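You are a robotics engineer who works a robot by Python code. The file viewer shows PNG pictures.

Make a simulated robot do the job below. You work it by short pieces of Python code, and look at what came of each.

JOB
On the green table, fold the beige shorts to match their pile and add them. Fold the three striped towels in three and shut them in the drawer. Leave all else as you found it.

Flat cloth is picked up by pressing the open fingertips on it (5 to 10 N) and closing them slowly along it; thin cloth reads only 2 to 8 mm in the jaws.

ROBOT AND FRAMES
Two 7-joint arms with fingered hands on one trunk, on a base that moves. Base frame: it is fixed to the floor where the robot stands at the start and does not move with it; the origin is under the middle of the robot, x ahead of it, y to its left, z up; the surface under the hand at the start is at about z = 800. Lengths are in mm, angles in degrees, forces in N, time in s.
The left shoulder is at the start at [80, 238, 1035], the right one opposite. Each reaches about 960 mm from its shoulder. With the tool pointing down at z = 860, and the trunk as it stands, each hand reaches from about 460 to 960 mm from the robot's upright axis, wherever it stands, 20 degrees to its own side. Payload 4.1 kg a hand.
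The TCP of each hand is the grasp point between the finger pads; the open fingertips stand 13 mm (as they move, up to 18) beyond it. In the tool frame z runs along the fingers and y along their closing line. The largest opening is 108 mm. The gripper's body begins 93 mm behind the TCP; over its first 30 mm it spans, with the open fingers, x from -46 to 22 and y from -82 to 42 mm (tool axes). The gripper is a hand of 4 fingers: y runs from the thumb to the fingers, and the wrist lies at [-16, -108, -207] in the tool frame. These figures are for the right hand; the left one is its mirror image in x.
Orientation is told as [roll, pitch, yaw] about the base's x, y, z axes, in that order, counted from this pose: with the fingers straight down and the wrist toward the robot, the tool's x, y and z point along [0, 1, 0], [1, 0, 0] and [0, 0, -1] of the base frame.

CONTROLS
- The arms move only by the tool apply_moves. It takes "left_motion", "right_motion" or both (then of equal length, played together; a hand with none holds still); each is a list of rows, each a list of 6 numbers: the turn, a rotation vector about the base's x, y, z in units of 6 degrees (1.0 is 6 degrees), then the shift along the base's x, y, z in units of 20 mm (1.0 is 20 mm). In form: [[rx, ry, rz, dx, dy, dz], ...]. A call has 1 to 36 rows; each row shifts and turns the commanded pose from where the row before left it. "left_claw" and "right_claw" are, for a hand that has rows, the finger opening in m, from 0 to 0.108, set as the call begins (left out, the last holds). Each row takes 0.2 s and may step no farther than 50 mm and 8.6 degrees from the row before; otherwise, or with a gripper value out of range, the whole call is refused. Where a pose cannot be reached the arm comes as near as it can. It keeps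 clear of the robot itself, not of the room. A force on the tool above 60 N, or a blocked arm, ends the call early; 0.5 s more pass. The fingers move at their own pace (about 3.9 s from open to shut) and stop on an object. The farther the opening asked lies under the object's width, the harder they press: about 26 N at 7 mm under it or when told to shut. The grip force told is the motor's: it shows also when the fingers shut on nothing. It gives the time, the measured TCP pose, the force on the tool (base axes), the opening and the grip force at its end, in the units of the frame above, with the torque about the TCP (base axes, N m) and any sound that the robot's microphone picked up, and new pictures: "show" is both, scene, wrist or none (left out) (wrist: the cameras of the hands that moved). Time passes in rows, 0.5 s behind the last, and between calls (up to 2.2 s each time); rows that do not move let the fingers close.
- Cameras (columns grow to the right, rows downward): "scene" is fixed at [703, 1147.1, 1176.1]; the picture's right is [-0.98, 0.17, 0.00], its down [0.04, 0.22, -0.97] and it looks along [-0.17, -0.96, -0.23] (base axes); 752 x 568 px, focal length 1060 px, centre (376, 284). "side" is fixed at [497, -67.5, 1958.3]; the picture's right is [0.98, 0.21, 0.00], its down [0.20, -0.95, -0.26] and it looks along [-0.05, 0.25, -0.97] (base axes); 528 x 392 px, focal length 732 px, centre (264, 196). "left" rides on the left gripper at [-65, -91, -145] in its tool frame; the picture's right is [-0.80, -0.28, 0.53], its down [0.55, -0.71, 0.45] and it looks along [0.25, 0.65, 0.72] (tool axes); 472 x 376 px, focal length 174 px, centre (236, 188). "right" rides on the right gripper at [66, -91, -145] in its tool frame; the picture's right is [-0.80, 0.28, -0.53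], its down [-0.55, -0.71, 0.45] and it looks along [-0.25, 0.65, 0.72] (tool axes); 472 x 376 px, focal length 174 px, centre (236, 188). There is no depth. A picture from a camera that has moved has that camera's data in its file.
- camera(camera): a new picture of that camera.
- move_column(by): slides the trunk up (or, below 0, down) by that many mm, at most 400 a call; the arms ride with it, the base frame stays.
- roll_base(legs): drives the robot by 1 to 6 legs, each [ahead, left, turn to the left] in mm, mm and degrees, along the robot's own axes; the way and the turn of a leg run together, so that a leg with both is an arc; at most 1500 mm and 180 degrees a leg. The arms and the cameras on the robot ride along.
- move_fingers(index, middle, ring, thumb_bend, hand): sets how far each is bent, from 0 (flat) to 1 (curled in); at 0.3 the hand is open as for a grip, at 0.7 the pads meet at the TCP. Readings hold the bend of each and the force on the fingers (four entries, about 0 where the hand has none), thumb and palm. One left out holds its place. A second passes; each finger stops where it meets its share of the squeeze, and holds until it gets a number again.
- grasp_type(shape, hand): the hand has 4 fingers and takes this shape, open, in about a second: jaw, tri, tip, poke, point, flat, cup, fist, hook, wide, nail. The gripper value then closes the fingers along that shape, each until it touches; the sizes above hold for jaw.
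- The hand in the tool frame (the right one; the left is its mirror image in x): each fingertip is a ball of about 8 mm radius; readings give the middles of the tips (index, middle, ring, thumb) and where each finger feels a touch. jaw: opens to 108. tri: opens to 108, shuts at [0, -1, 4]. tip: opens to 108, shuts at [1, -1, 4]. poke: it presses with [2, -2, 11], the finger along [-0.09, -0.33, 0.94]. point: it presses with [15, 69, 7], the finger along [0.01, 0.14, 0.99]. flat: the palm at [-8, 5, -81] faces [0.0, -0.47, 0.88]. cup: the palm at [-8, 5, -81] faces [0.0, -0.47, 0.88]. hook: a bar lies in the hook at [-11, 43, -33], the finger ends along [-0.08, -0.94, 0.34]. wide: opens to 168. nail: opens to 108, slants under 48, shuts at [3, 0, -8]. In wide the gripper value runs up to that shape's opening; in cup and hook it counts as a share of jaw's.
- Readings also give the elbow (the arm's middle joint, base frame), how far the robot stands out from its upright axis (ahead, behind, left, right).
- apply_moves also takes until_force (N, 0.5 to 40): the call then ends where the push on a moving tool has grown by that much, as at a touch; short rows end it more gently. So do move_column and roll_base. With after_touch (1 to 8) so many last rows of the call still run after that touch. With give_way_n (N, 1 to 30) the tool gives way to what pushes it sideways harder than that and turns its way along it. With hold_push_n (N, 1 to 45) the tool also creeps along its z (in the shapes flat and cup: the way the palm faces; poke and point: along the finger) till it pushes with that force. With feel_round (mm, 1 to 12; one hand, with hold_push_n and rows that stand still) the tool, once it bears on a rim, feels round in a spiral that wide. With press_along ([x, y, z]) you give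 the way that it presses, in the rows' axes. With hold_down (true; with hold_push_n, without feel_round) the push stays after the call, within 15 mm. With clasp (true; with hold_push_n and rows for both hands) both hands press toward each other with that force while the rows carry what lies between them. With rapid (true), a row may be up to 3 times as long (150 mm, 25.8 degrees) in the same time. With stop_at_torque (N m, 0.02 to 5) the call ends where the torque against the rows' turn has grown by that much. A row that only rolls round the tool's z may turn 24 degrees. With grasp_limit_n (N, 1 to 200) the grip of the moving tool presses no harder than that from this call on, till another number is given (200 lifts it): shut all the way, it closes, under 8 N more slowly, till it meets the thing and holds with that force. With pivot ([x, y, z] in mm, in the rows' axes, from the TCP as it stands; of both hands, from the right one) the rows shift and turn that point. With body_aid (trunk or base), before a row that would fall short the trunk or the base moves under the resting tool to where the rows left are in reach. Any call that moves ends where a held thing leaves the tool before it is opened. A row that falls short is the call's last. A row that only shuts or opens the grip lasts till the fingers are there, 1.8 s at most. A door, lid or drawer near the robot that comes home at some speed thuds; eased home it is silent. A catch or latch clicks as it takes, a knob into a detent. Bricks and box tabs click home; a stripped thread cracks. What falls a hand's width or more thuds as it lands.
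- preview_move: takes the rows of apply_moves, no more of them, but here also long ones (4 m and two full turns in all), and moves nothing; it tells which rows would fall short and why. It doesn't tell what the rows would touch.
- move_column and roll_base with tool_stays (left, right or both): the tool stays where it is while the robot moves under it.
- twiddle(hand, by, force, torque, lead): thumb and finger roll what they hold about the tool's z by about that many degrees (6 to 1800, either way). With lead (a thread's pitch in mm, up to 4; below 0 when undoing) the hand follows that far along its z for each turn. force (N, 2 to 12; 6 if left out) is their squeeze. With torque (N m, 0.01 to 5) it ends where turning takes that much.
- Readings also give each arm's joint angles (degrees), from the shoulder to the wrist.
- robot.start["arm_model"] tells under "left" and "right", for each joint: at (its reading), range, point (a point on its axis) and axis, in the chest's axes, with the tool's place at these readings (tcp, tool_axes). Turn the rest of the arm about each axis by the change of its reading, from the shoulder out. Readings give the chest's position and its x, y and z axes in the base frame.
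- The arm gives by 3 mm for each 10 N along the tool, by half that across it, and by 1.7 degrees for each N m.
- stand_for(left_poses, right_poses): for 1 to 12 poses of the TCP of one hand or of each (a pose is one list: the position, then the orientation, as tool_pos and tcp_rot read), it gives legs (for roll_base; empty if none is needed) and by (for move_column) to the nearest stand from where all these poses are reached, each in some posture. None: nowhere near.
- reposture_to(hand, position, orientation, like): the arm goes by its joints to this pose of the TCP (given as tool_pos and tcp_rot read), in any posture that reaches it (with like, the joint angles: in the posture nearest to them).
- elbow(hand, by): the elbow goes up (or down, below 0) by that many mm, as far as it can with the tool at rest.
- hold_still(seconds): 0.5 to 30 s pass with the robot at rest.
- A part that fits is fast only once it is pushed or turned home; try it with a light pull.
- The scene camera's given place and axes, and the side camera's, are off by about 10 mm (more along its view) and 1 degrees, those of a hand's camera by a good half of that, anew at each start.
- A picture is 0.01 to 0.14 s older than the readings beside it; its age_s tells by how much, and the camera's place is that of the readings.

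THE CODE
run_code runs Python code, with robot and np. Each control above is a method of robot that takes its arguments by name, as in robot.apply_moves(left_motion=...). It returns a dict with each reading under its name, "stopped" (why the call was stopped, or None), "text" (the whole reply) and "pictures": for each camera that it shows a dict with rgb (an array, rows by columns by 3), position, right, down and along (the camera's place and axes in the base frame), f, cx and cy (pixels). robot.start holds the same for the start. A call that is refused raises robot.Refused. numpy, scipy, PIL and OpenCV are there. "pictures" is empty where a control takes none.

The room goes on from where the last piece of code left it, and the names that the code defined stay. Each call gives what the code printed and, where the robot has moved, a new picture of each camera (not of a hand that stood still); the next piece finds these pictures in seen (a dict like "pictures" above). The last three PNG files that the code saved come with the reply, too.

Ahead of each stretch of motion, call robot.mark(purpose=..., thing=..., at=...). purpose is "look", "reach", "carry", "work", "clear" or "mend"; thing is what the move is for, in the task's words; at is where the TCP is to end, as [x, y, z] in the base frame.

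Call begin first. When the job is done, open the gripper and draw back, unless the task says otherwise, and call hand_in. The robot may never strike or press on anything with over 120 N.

Request:
begin()

```text
The code runs in /workdir/runs/start0.
clock: 0.0
left_tool_pos: [511.5, 361.7, 930.2]
left_tcp_rot: [-0.1, 0.0, 0.1]
left_wrist_force: [0.0, 0.0, 0.0]
left_wrist_torque: [0.0, 0.0, 0.0]
left_grip_width: 107.6
left_finger_force: 0.0
left_shape: jaw
left_bend: [0.3, 0.3, 0.3, 0.3]
left_finger forces: [0.0, 0.1, 0.1, 0.1, 0.0, 0.0]
left_fingertips: [[-8.5, 61.2, 4.4], [9.9, 62.0, 4.3], [27.7, 62.2, 0.1], [6.6, -60.8, 2.3]]
left_joint angles: [28.1, 62.5, 2.9, 140.5, 63.6, -107.8, 51.0]
left_elbow: [234.0, 565.0, 904.0]
right_tool_pos: [554.4, -91.2, 1013.2]
right_tcp_rot: [-0.1, 0.0, 0.1]
right_wrist_force: [0.0, 0.0, 0.0]
right_wrist_torque: [0.0, 0.0, 0.0]
right_grip_width: 108.0
right_finger_force: 0.0
right_shape: jaw
right_bend: [0.3, 0.3, 0.3, 0.3]
right_finger forces: [0.0, 0.0, 0.0, 0.1, 0.1, 0.1]
right_fingertips: [[8.5, 60.8, 4.1], [-9.3, 61.8, 4.4], [-27.8, 61.9, -0.3], [-7.0, -60.7, 2.1]]
right_joint angles: [92.0, 55.2, -52.9, 110.4, -106.2, 98.4, -108.8]
right_elbow: [408.0, -430.0, 1147.0]
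trunk travel left (down, up): [-539.0, 401.0]
robot x, y, heading: [0.8, -1.9, -0.1]
stands out: [640.0, 290.0, 650.0, 500.0]
chest position: [3.8, 0.9, 1032.3]
chest axes: [[1.0, 0.0, -0.0037], [0.0, 1.0, -0.0009], [0.0037, 0.0009, 1.0]]
at 0 s; pictures: scene, right, left, side
```

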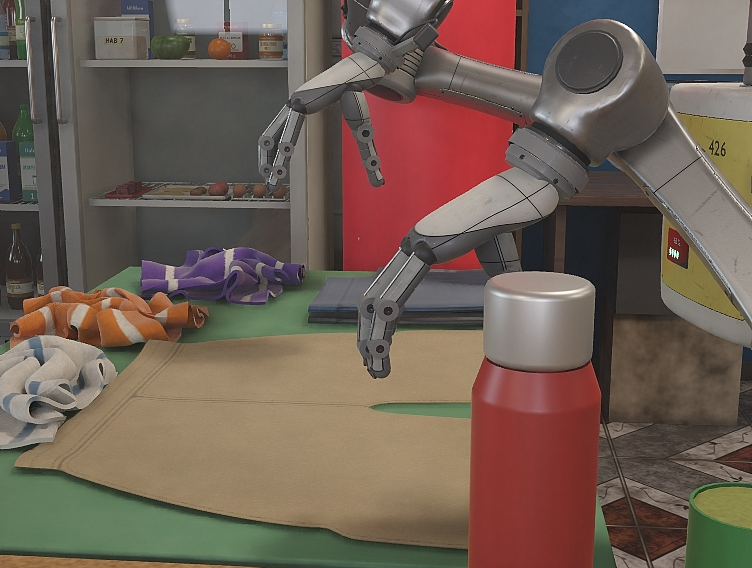

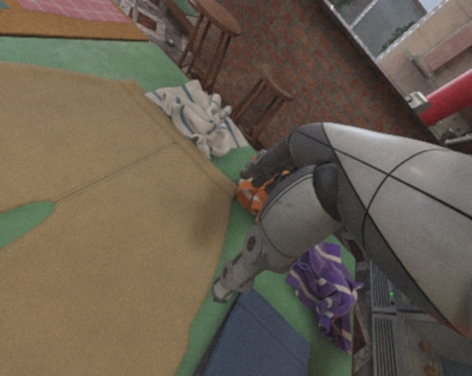

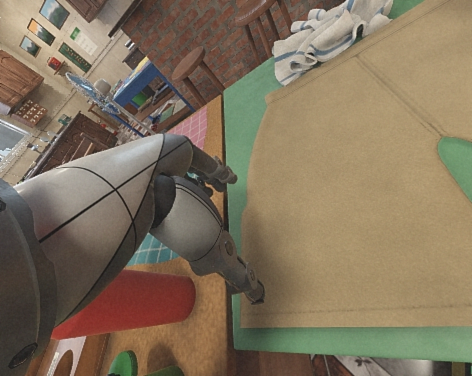

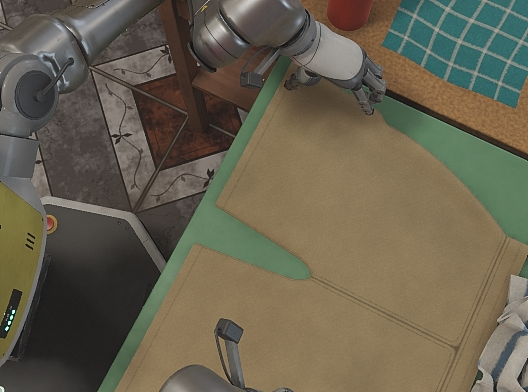

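```python
import os, json
from PIL import Image
print(os.getcwd(), os.listdir('.'))
st = robot.start
print([k for k in st.keys()])
for k,v in st['pictures'].items():
    print(k, {kk:(vv if kk!='rgb' else vv.shape) for kk,vv in v.items()})
print(st['arm_model'])
def up(img, s=2, box=None):
    im = Image.fromarray(img)
    if box: im = im.crop(box)
    return im.resize((int(im.width*s), int(im.height*s)), Image.LANCZOS)
P0 = st['pictures']
up(P0['scene']['rgb'],2).save('scene0.png')
up(P0['side']['rgb'],3).save('side0.png')
up(P0['right']['rgb'],3).save('right0.png')
```

```text
/workdir/runs/start0 ['now.json', '.link', '.new', '.mark', '.shown', 'printed.txt', 'pics']
['stopped', 'text', 'clock', 'left_tool_pos', 'left_tcp_rot', 'left_wrist_force', 'left_wrist_torque', 'left_grip_width', 'left_finger_force', 'left_shape', 'left_bend', 'left_finger forces', 'left_fingertips', 'left_joint angles', 'left_elbow', 'right_tool_pos', 'right_tcp_rot', 'right_wrist_force', 'right_wrist_torque', 'right_grip_width', 'right_finger_force', 'right_shape', 'right_bend', 'right_finger forces', 'right_fingertips', 'right_joint angles', 'right_elbow', 'trunk travel left (down, up)', 'robot x, y, heading', 'stands out', 'chest position', 'chest axes', 'pictures', 'arm_model']
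scene {'position': array([ 703. , 1147.1, 1176.1]), 'right': array([-0.9848,  0.1739,  0.    ]), 'down': array([ 0.0392,  0.2218, -0.9743]), 'along': array([-0.1695, -0.9595, -0.2252]), 'f': 1059.9, 'cx': 376.0, 'cy': 284.0, 'age_s': 0.11, 'rgb': (568, 752, 3)}
right {'position': array([ 463.1,  -25.7, 1158.1]), 'right': array([ 0.283 , -0.7968,  0.5339]), 'down': array([-0.7052, -0.5502, -0.4473]), 'along': array([ 0.6501, -0.2498, -0.7176]), 'f': 174.1, 'cx': 236.0, 'cy': 188.0, 'age_s': 0.101, 'rgb': (376, 472, 3)}
left {'position': array([ 419.5,  296.1, 1073.7]), 'right': array([-0.2809, -0.7993, -0.5312]), 'down': array([-0.7058,  0.5471, -0.45  ]), 'along': array([ 0.6504,  0.2485, -0.7178]), 'f': 174.1, 'cx': 236.0, 'cy': 188.0, 'age_s': 0.1, 'rgb': (376, 472, 3)}
side {'position': array([ 497. ,  -67.5, 1958.3]), 'right': array([0.9782, 0.2078, 0.    ]), 'down': array([ 0.2008, -0.9455, -0.2561]), 'along': array([-0.0532,  0.2506, -0.9666]), 'f': 731.5, 'cx': 264.0, 'cy': 196.0, 'age_s': 0.097, 'rgb': (392, 528, 3)}
{'left': {'at': [28.05, 62.53, 2.94, 140.54, 63.62, -107.78, 50.99], 'range': [[-66.0, 170.0], [-23.0, 147.0], [-147.0, 147.0], [2.0, 144.0], [-164.0, 164.0], [-115.0, 115.0], [-172.0, 172.0]], 'point': [[66.2, 164.7, 0.7], [76.4, 237.6, 3.2], [114.6, 336.7, -40.4], [230.7, 564.5, -126.8], [289.2, 500.9, -58.3], [394.8, 376.1, 108.7], [428.3, 376.1, 65.1]], 'axis': [[0.0011, -0.9551, -0.2964], [0.8809, -0.1394, 0.4524], [-0.3319, -0.8632, 0.3803], [0.3822, -0.4917, -0.7824], [-0.2918, 0.7392, -0.607], [-0.6156, -0.6308, -0.4722], [-0.608, -0.001, 0.794]], 'slides': [False, False, False, False, False, False, False], 'tcp': [504.7, 360.0, -97.4], 'tool_axes': [[-0.0021, 1.0, -0.0003], [1.0, 0.0021, 0.0077], [0.0077, -0.0003, -1.0]]}, 'right': {'at': [92.04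, 55.2, -52.89, 110.41, -106.18, 98.41, -108.82], 'range': [[-66.0, 170.0], [-23.0, 147.0], [-147.0, 147.0], [2.0, 144.0], [-164.0, 164.0], [-115.0, 115.0], [-172.0, 172.0]], 'point': [[66.2, -166.6, 0.4], [87.9, -233.6, 21.9], [178.2, -300.2, 46.2], [403.8, -431.0, 115.7], [449.5, -340.6, 159.2], [437.3, -109.4, 191.4], [470.7, -109.3, 147.7]], 'axis': [[-0.0011, -0.9556, 0.2947], [0.0391, -0.2945, -0.9549], [0.7866, -0.5802, 0.2112], [-0.403, -0.2233, 0.8876], [0.164, 0.9365, 0.3101], [-0.7524, 0.3221, -0.5746], [0.6071, 0.0007, -0.7946]], 'slides': [False, False, False, False, False, False, False], 'tcp': [546.9, -93.0, -14.9], 'tool_axes': [[-0.0009, 1.0, 0.0002], [1.0, 0.0009, 0.0067], [0.0067, 0.0002, -1.0]]}}
at 0 s; pictures: scene0.png, side0.png, right0.png
```

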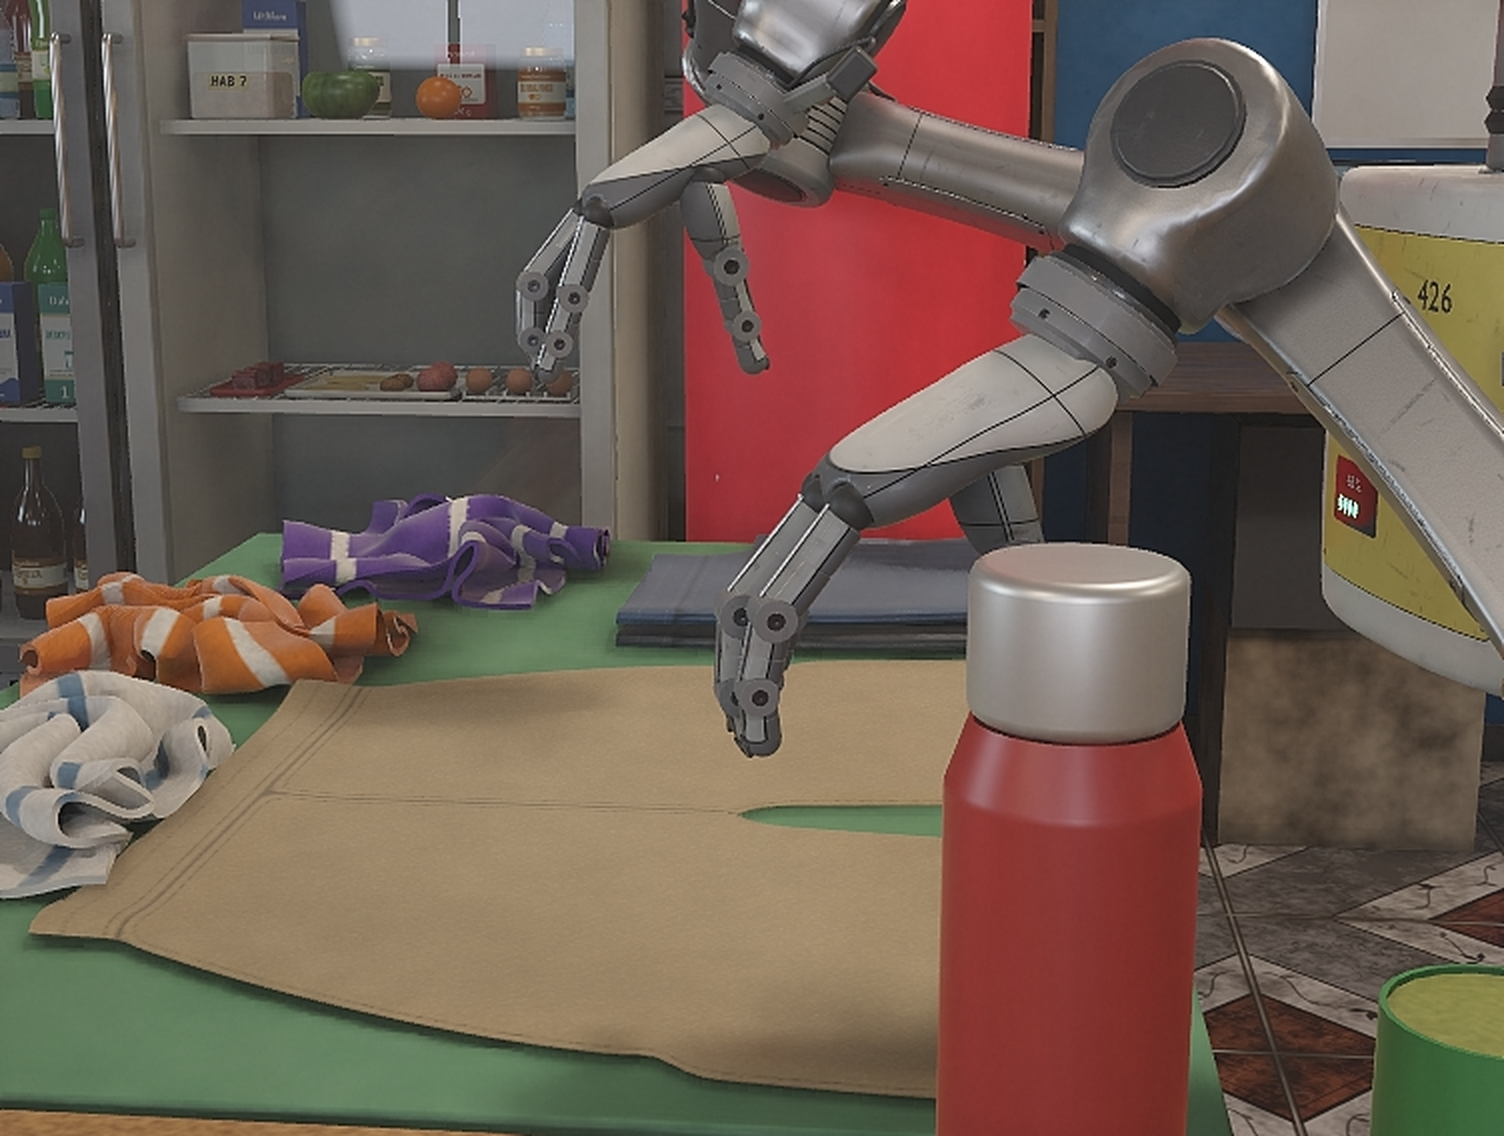

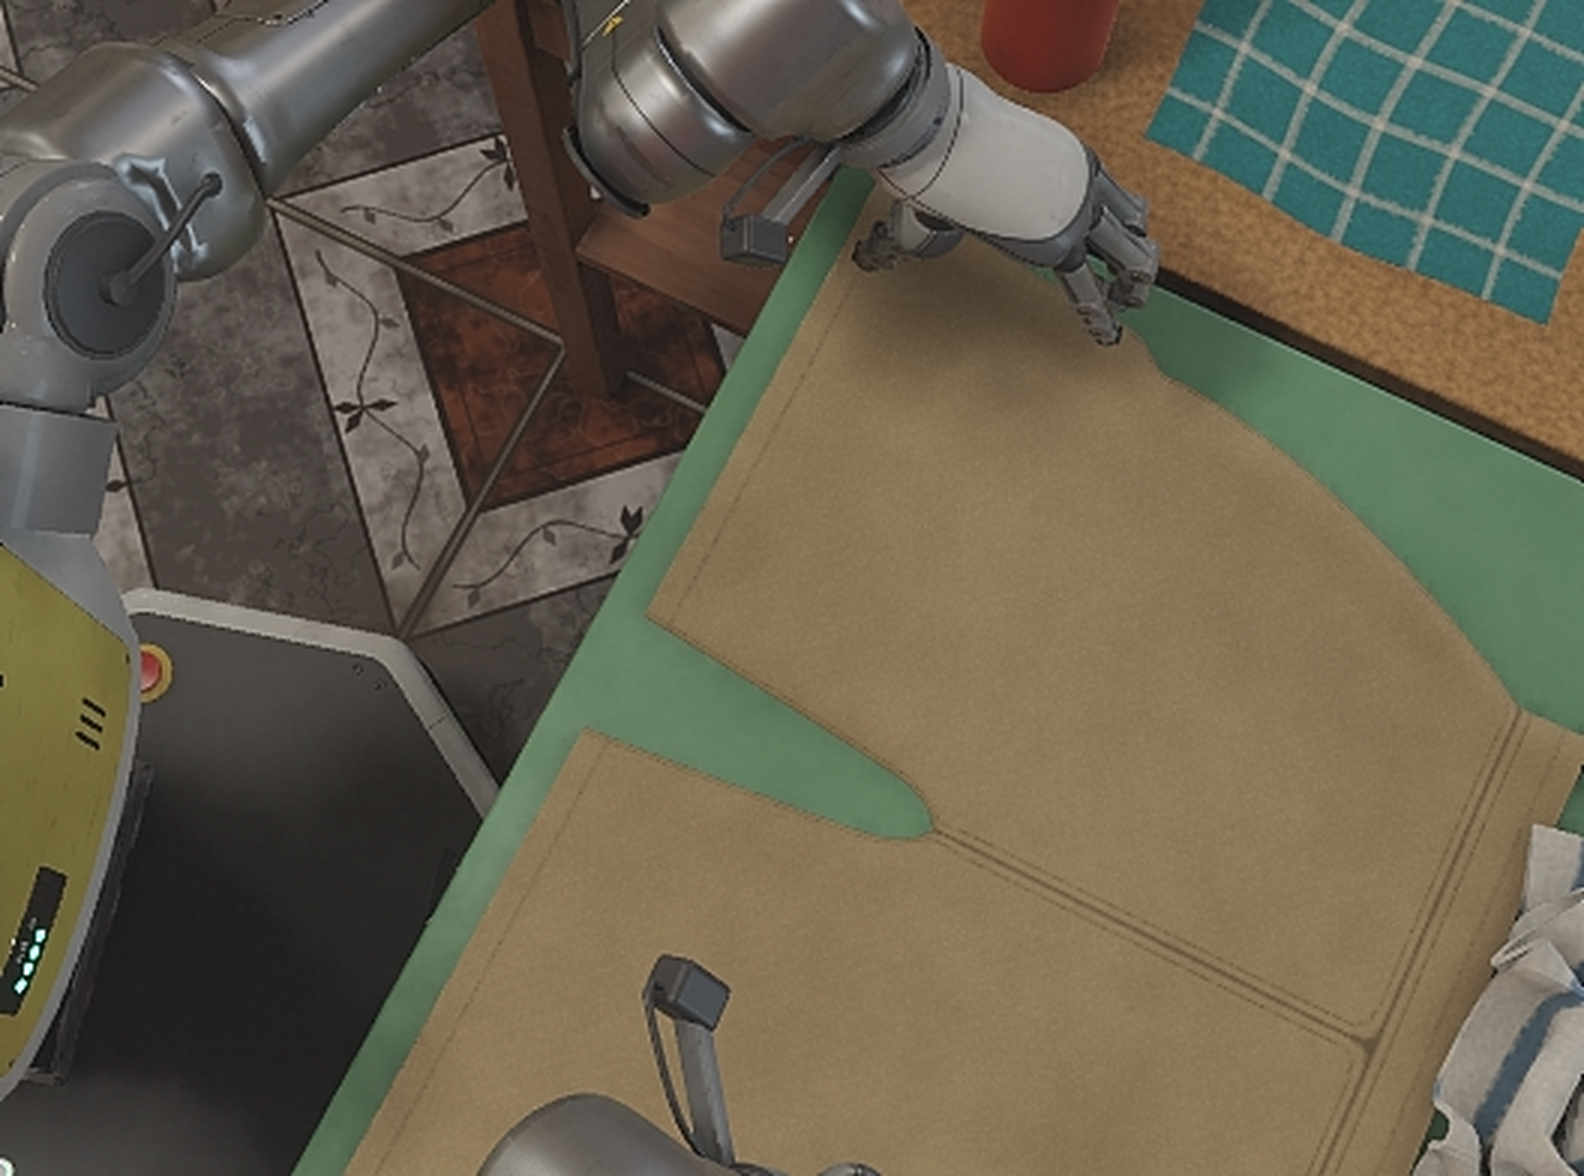

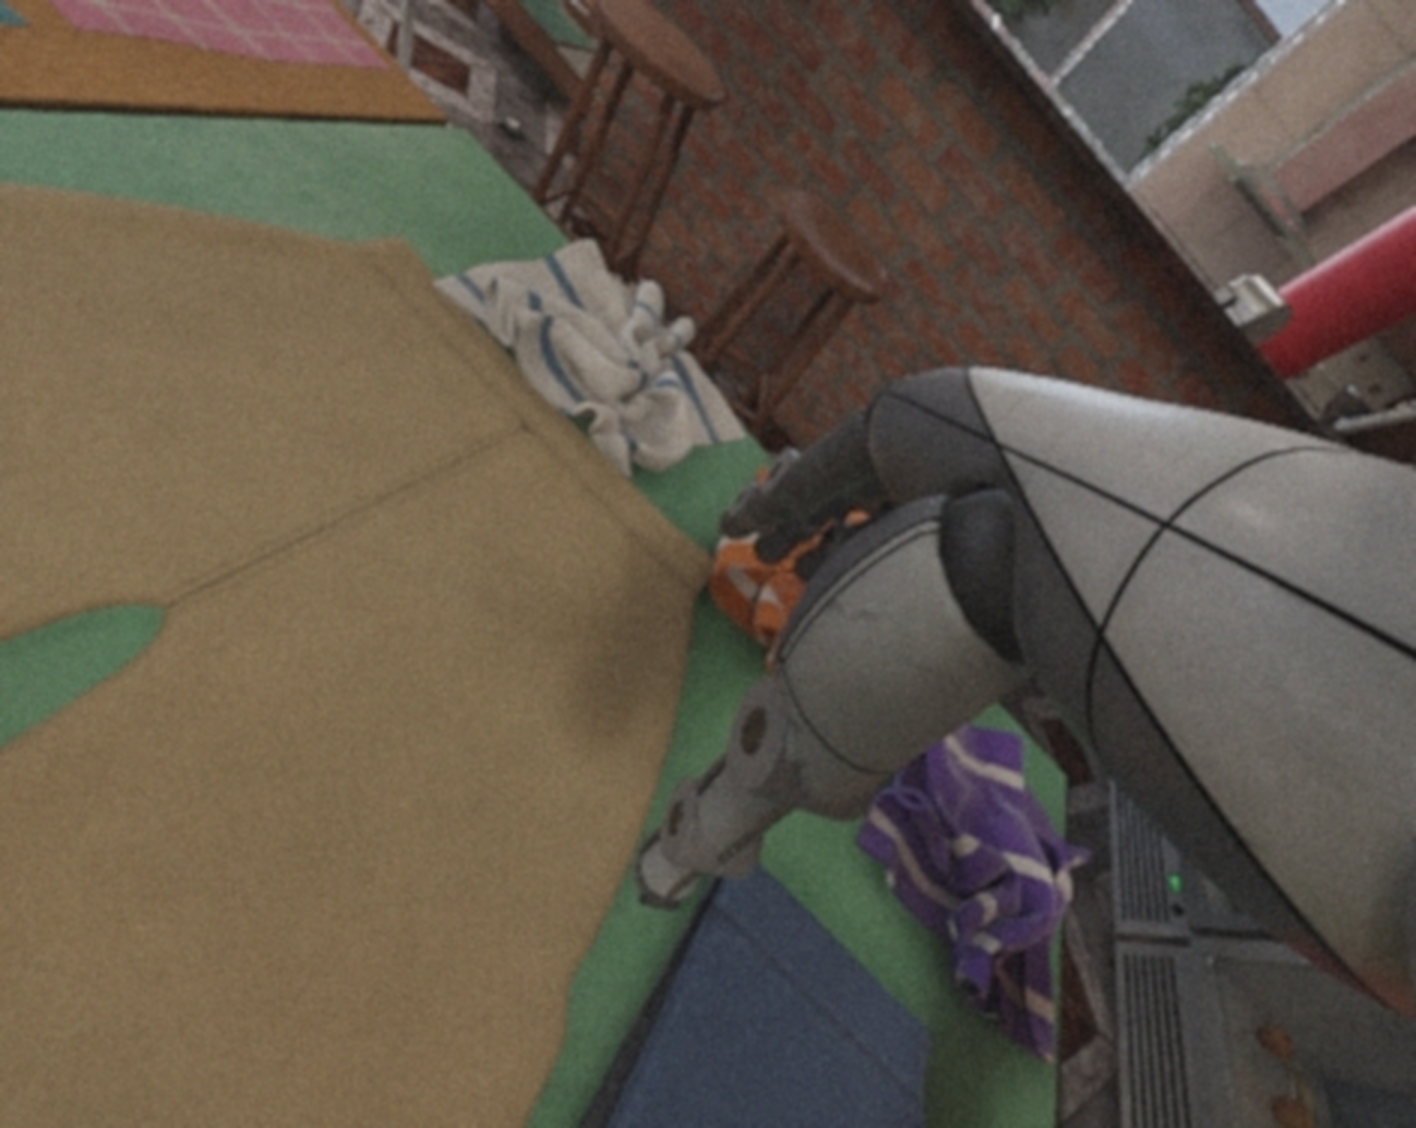

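```python
import cv2
from PIL import ImageDraw
def ray(c,u,v):
    d = np.array(c['along'])+ (u-c['cx'])/c['f']*np.array(c['right'])+(v-c['cy'])/c['f']*np.array(c['down'])
    return d/np.linalg.norm(d)
def hit(c,u,v,z=800):
    d=ray(c,u,v); p=np.array(c['position'],float)
    return p+d*(z-p[2])/d[2]
def proj(c,P):
    P=np.asarray(P,float); d=P-np.array(c['position'],float)
    zz=d@np.array(c['along'])
    return np.stack([c['cx']+c['f']*(d@np.array(c['right']))/zz, c['cy']+c['f']*(d@np.array(c['down']))/zz, zz],-1)
def ortho(c,z=800,xr=(100,1200),yr=(-800,900),s=1.0,grid=100,raw=False):
    # picture: up = +x, left = +y
    xs=np.arange(xr[1],xr[0],-1/s); ys=np.arange(yr[1],yr[0],-1/s)
    X,Y=np.meshgrid(xs,ys,indexing='ij')
    q=proj(c,np.stack([X,Y,np.full_like(X,z)],-1))
    mu=q[...,0].astype(np.float32)-0.5; mv=q[...,1].astype(np.float32)-0.5
    mu[q[...,2]<=1]=-10
    out=cv2.remap(c['rgb'],mu,mv,cv2.INTER_CUBIC,borderMode=cv2.BORDER_CONSTANT)
    if raw: return out
    im=Image.fromarray(out); d=ImageDraw.Draw(im,'RGBA')
    for x in np.arange(np.ceil(xr[0]/grid)*grid,xr[1]+1,grid):
        r=(xr[1]-x)*s; d.line([(0,r),(im.width,r)],fill=(255,255,255,70)); d.text((2,r+1),f'x{int(x)}',fill=(255,255,0))
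    for y in np.arange(np.ceil(yr[0]/grid)*grid,yr[1]+1,grid):
        cc=(yr[1]-y)*s; d.line([(cc,0),(cc,im.height)],fill=(255,255,255,70)); d.text((cc+2,2),f'y{int(y)}',fill=(255,255,0))
    return im
a=[ortho(P0[k],s=0.8) for k in ['scene','side','right','left']]
def cat(ims,axis=1):
    ims=[np.asarray(i) for i in ims]
    if axis==1:
        h=max(i.shape[0] for i in ims); ims=[np.pad(i,((0,h-i.shape[0]),(0,4),(0,0))) for i in ims]
    else:
        w=max(i.shape[1] for i in ims); ims=[np.pad(i,((0,4),(0,w-i.shape[1]),(0,0))) for i in ims]
    return Image.fromarray(np.concatenate(ims,axis))
cat(a[:2],0).save('o1.png'); cat(a[2:],0).save('o2.png')
up(P0['left']['rgb'],3).save('left0.png')
```

```text
at 0 s; pictures: o1.png, o2.png, left0.png
```

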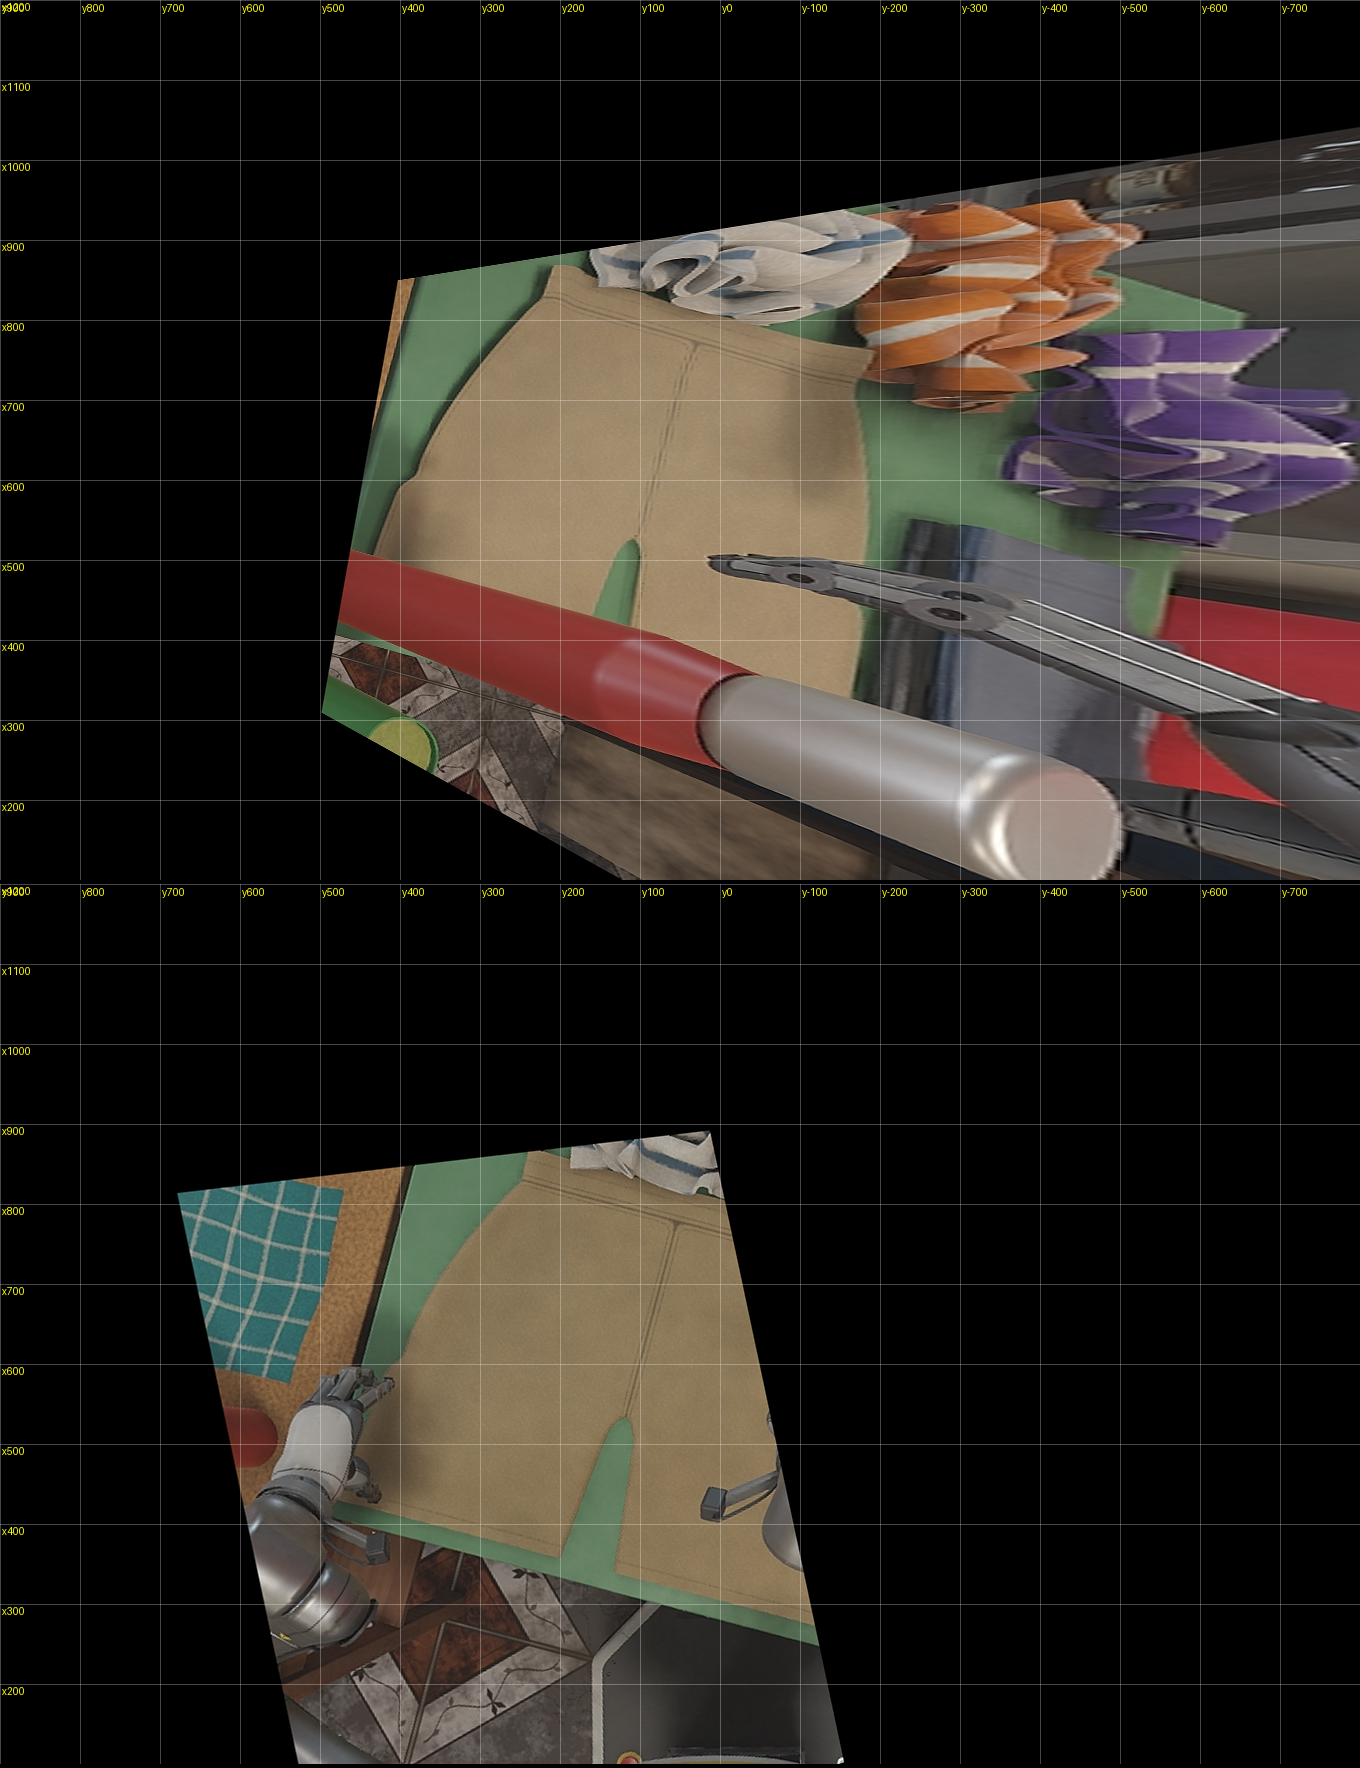

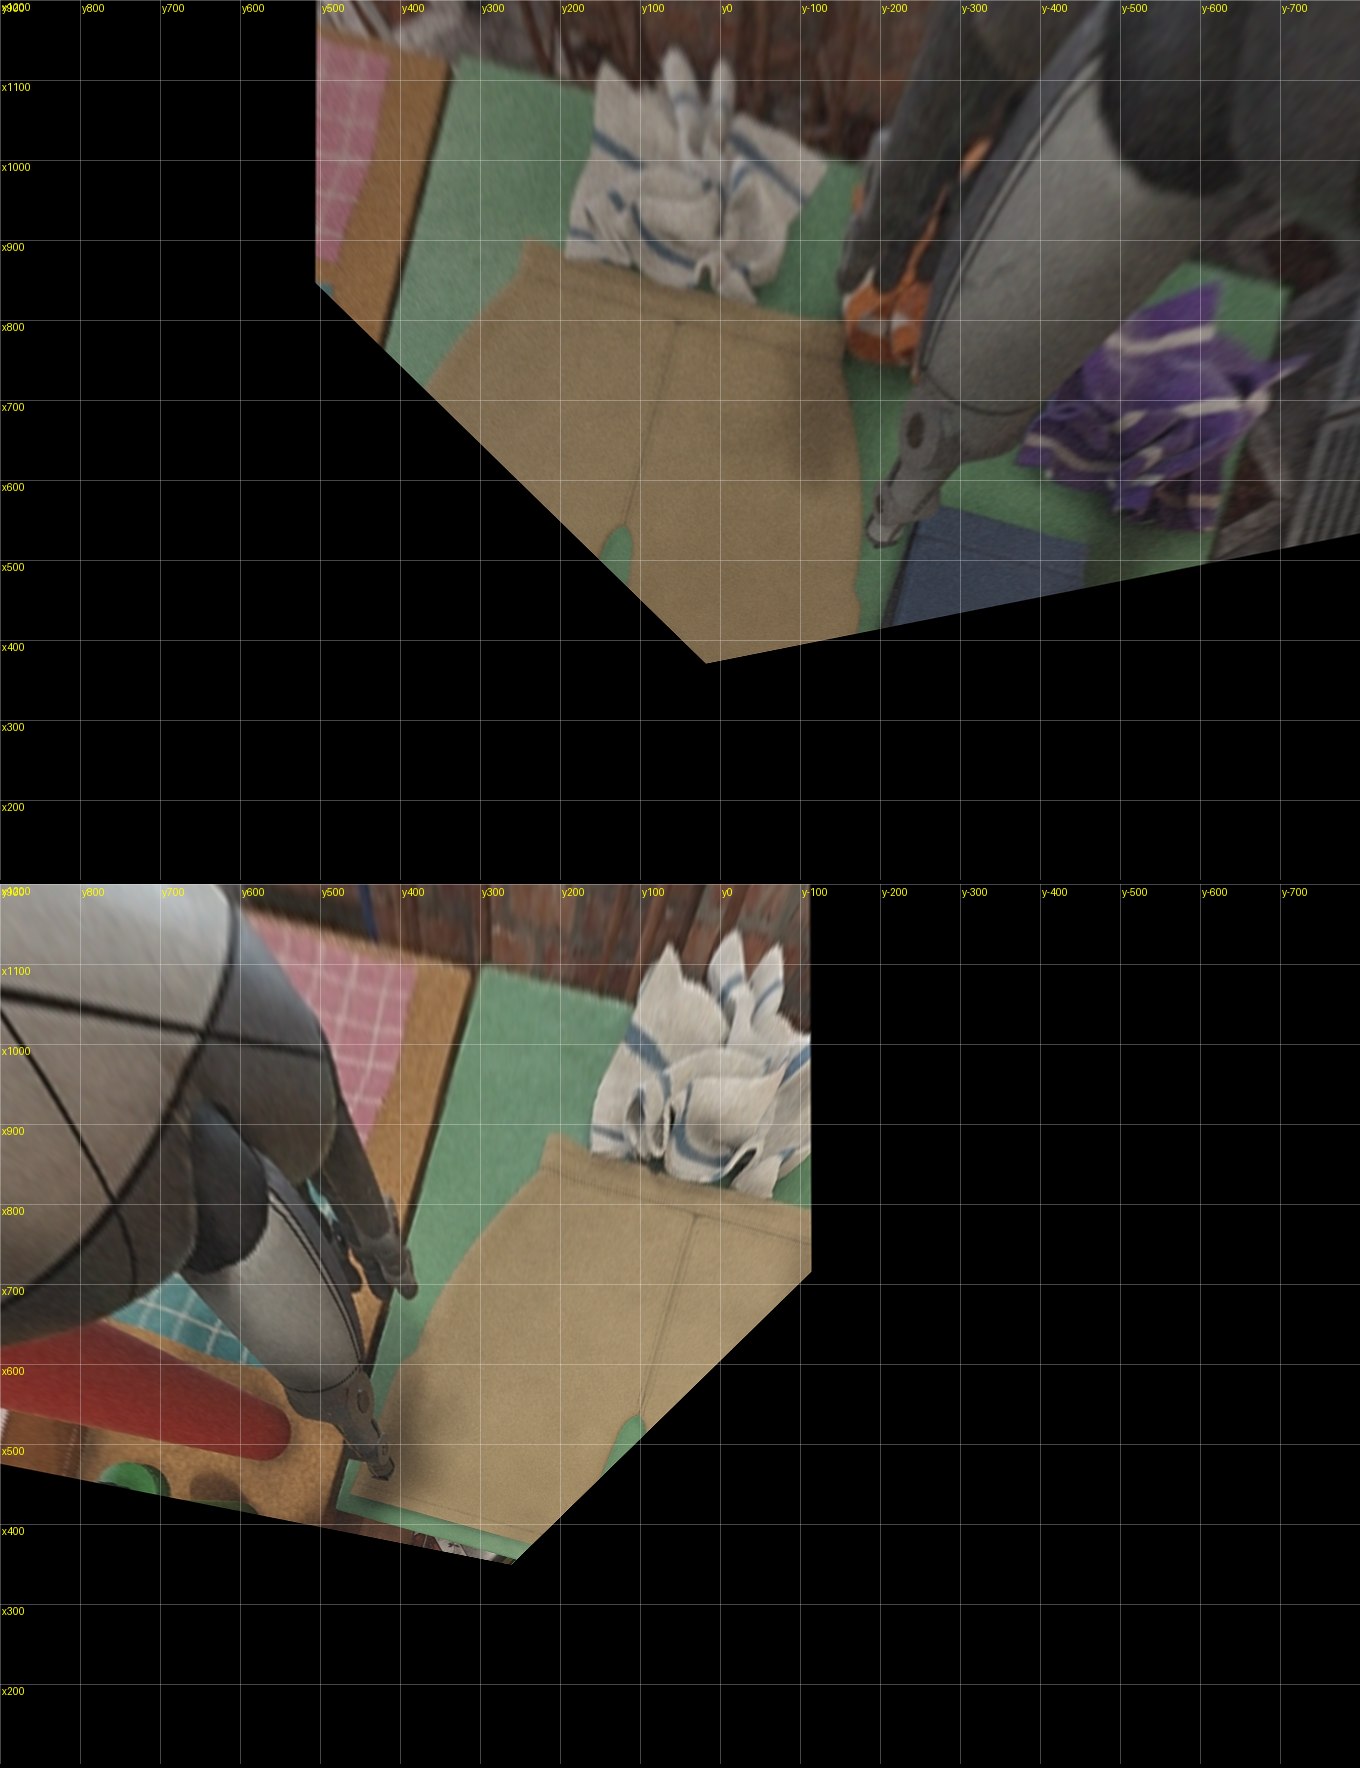

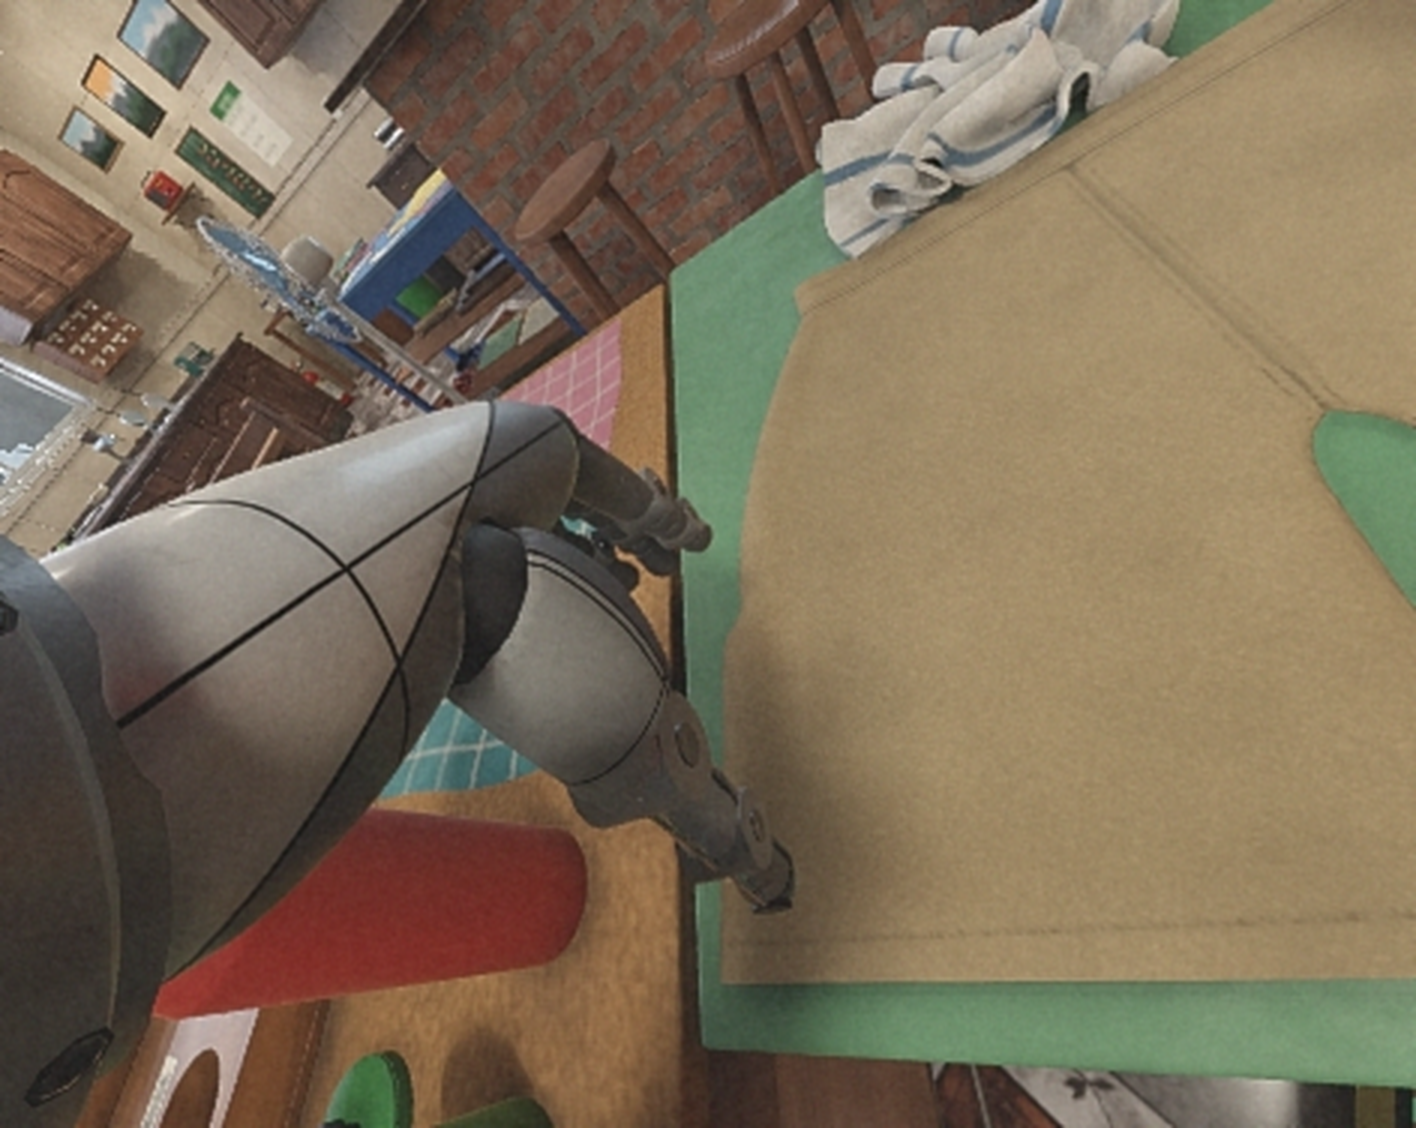

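```python
import time
up(P0['scene']['rgb'],6,(290,250,540,350)).save('a.png')
up(P0['side']['rgb'],7,(80,220,230,392)).save('b.png')
up(P0['right']['rgb'],8,(180,270,330,376)).save('c.png')
print([m for m in dir(robot) if not m.startswith('_')])
```

```text
['Refused', 'start']
at 0 s; pictures: a.png, b.png, c.png
```

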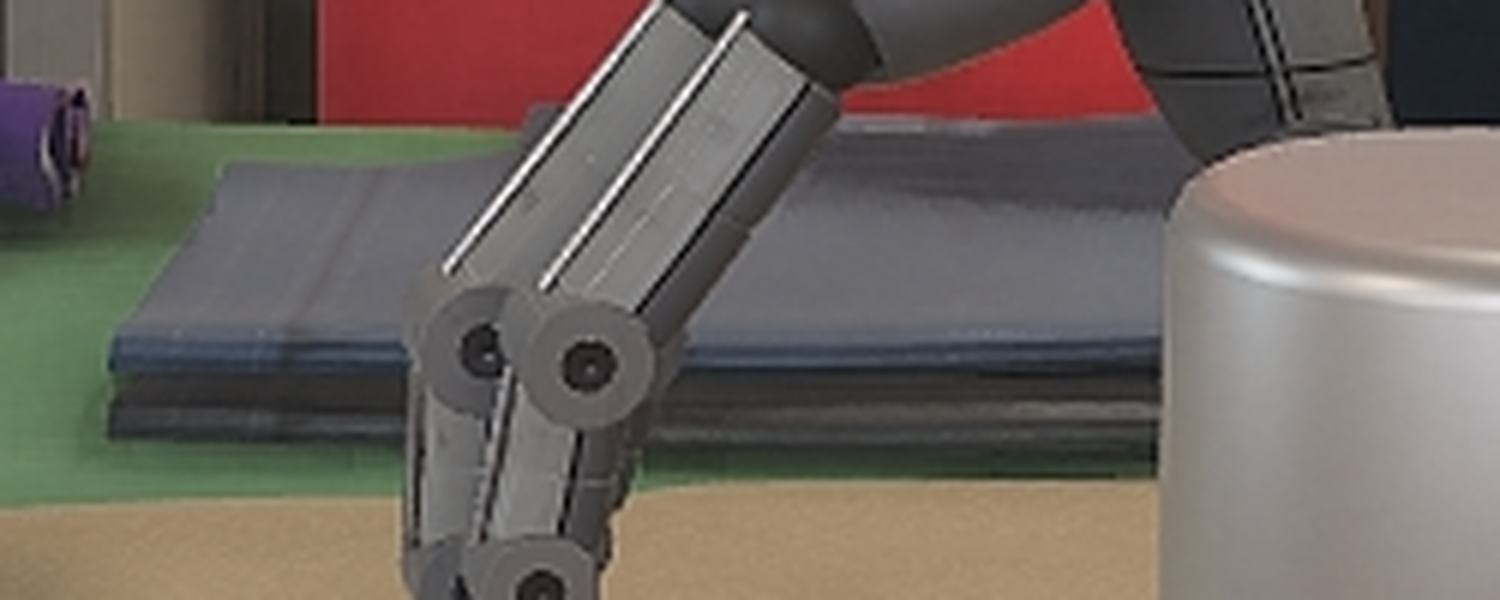

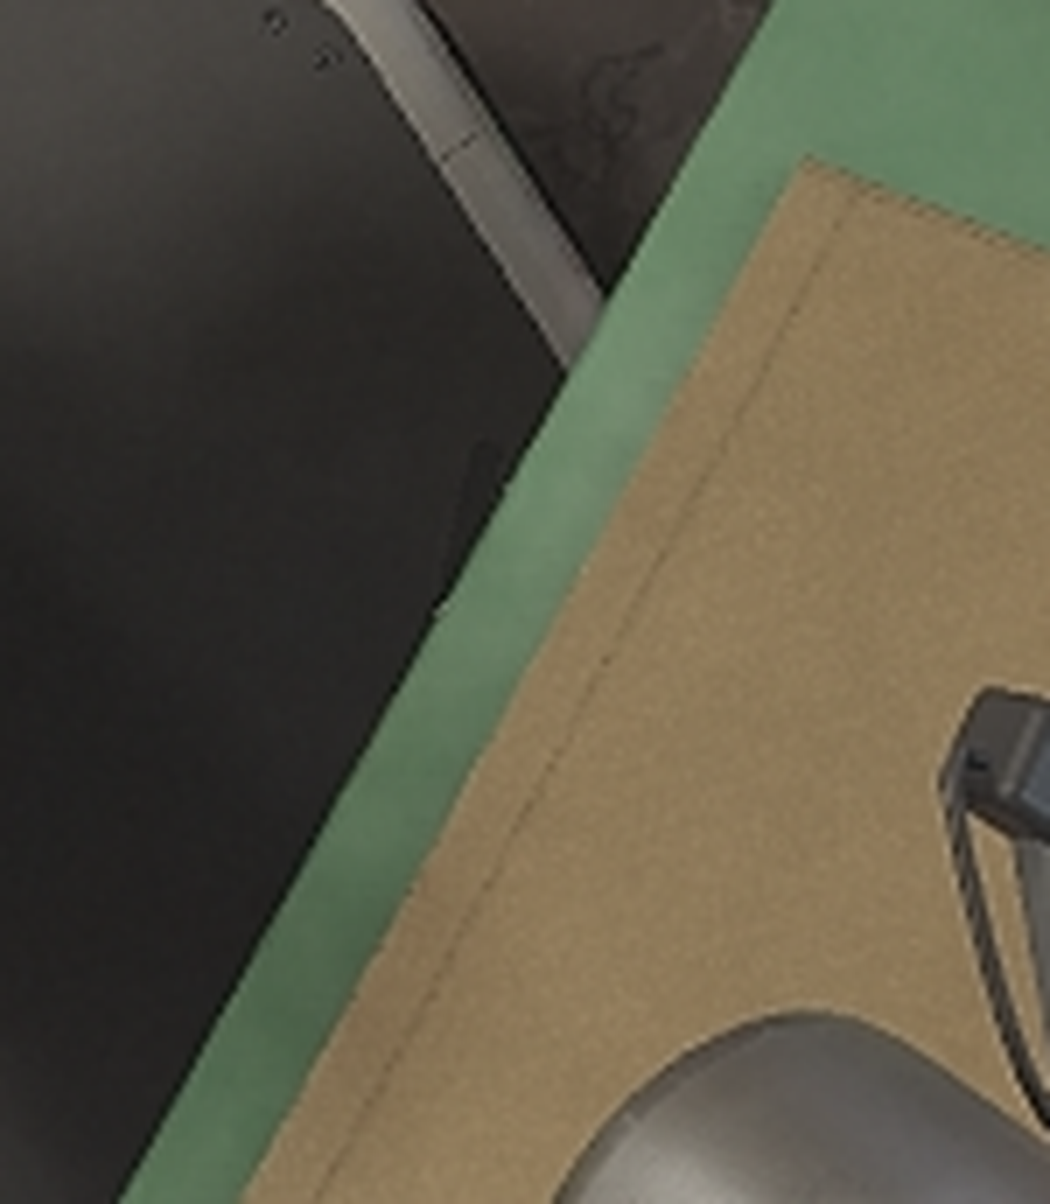

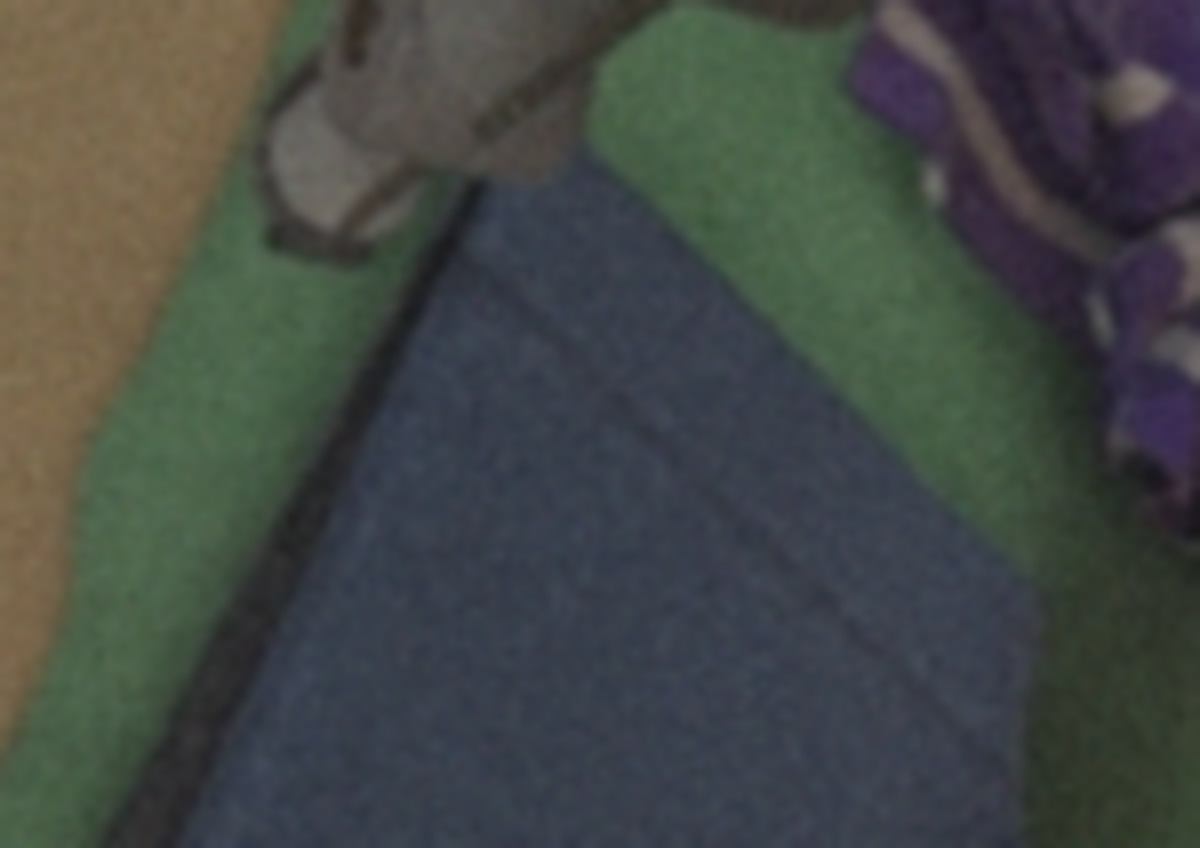

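```python
from scipy.spatial.transform import Rotation as Rot
from scipy.optimize import least_squares
R0=np.array([[0,1,0],[1,0,0],[0,0,-1.]]).T
def Rtool(rpy): return Rot.from_euler('xyz',rpy,degrees=True).as_matrix()@R0
def tips(r,h):
    return np.array(r[h+'_tool_pos'])+np.array(r[h+'_fingertips'])@Rtool(r[h+'_tcp_rot']).T
def draw_pts(c,pts,s=3,box=None,col=(255,0,0)):
    im=up(c['rgb'],s,box); d=ImageDraw.Draw(im)
    ox,oy=(box[0],box[1]) if box else (0,0)
    for q in proj(c,np.array(pts)):
        x,y=(q[0]-ox)*s,(q[1]-oy)*s
        d.ellipse([x-3,y-3,x+3,y+3],outline=col)
    return im
T=np.vstack([tips(st,'left'),tips(st,'right')])
cat([draw_pts(P0['scene'],T,6,(240,130,400,210)),draw_pts(P0['scene'],T,6,(340,310,420,390))],1).save('a.png')
draw_pts(P0['side'],T,10,(270,50,400,130)).save('b.png')
cat([draw_pts(P0['right'],T,6,(190,140,290,320)),draw_pts(P0['left'],T,6,(180,140,280,320))],1).save('c.png')
print(T)
for k in P0: print(k, proj(P0[k],T)[:,:2].round(1).tolist())
```

```text
[[ 572.71475546  353.29916056  925.81484199]
 [ 573.48263994  371.7006753   925.8827278 ]
 [ 573.65156005  389.50830051  930.05165456]
 [ 450.68858046  368.18984968  927.88848434]
 [ 615.18508462  -82.60106576 1009.08517095]
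 [ 616.21615081 -100.39978981 1008.81623826]
 [ 616.34842486 -118.89135589 1013.54851967]
 [ 493.71231613  -98.30958529 1011.1122205 ]]
scene [[363.7, 363.1], [366.6, 370.0], [370.3, 371.8], [517.6, 358.1], [266.5, 186.4], [264.5, 184.6], [263.1, 178.7], [367.2, 180.6]]
right [[-244.0, -33.1], [-276.3, -53.0], [-320.5, -82.0], [-1069.0, -123.2], [243.0, 180.6], [253.9, 187.9], [267.1, 194.0], [221.5, 290.0]]
left [[227.9, 179.9], [216.5, 187.4], [204.0, 193.3], [249.5, 289.2], [853.3, -504.1], [914.5, -560.2], [1024.5, -678.7], [-11604.8, 8861.1]]
side [[371.5, 117.3], [374.1, 106.2], [376.6, 94.4], [293.9, 92.1], [354.7, 422.6], [352.9, 437.5], [350.8, 453.3], [256.3, 414.4]]
at 0 s; pictures: a.png, b.png, c.png
```

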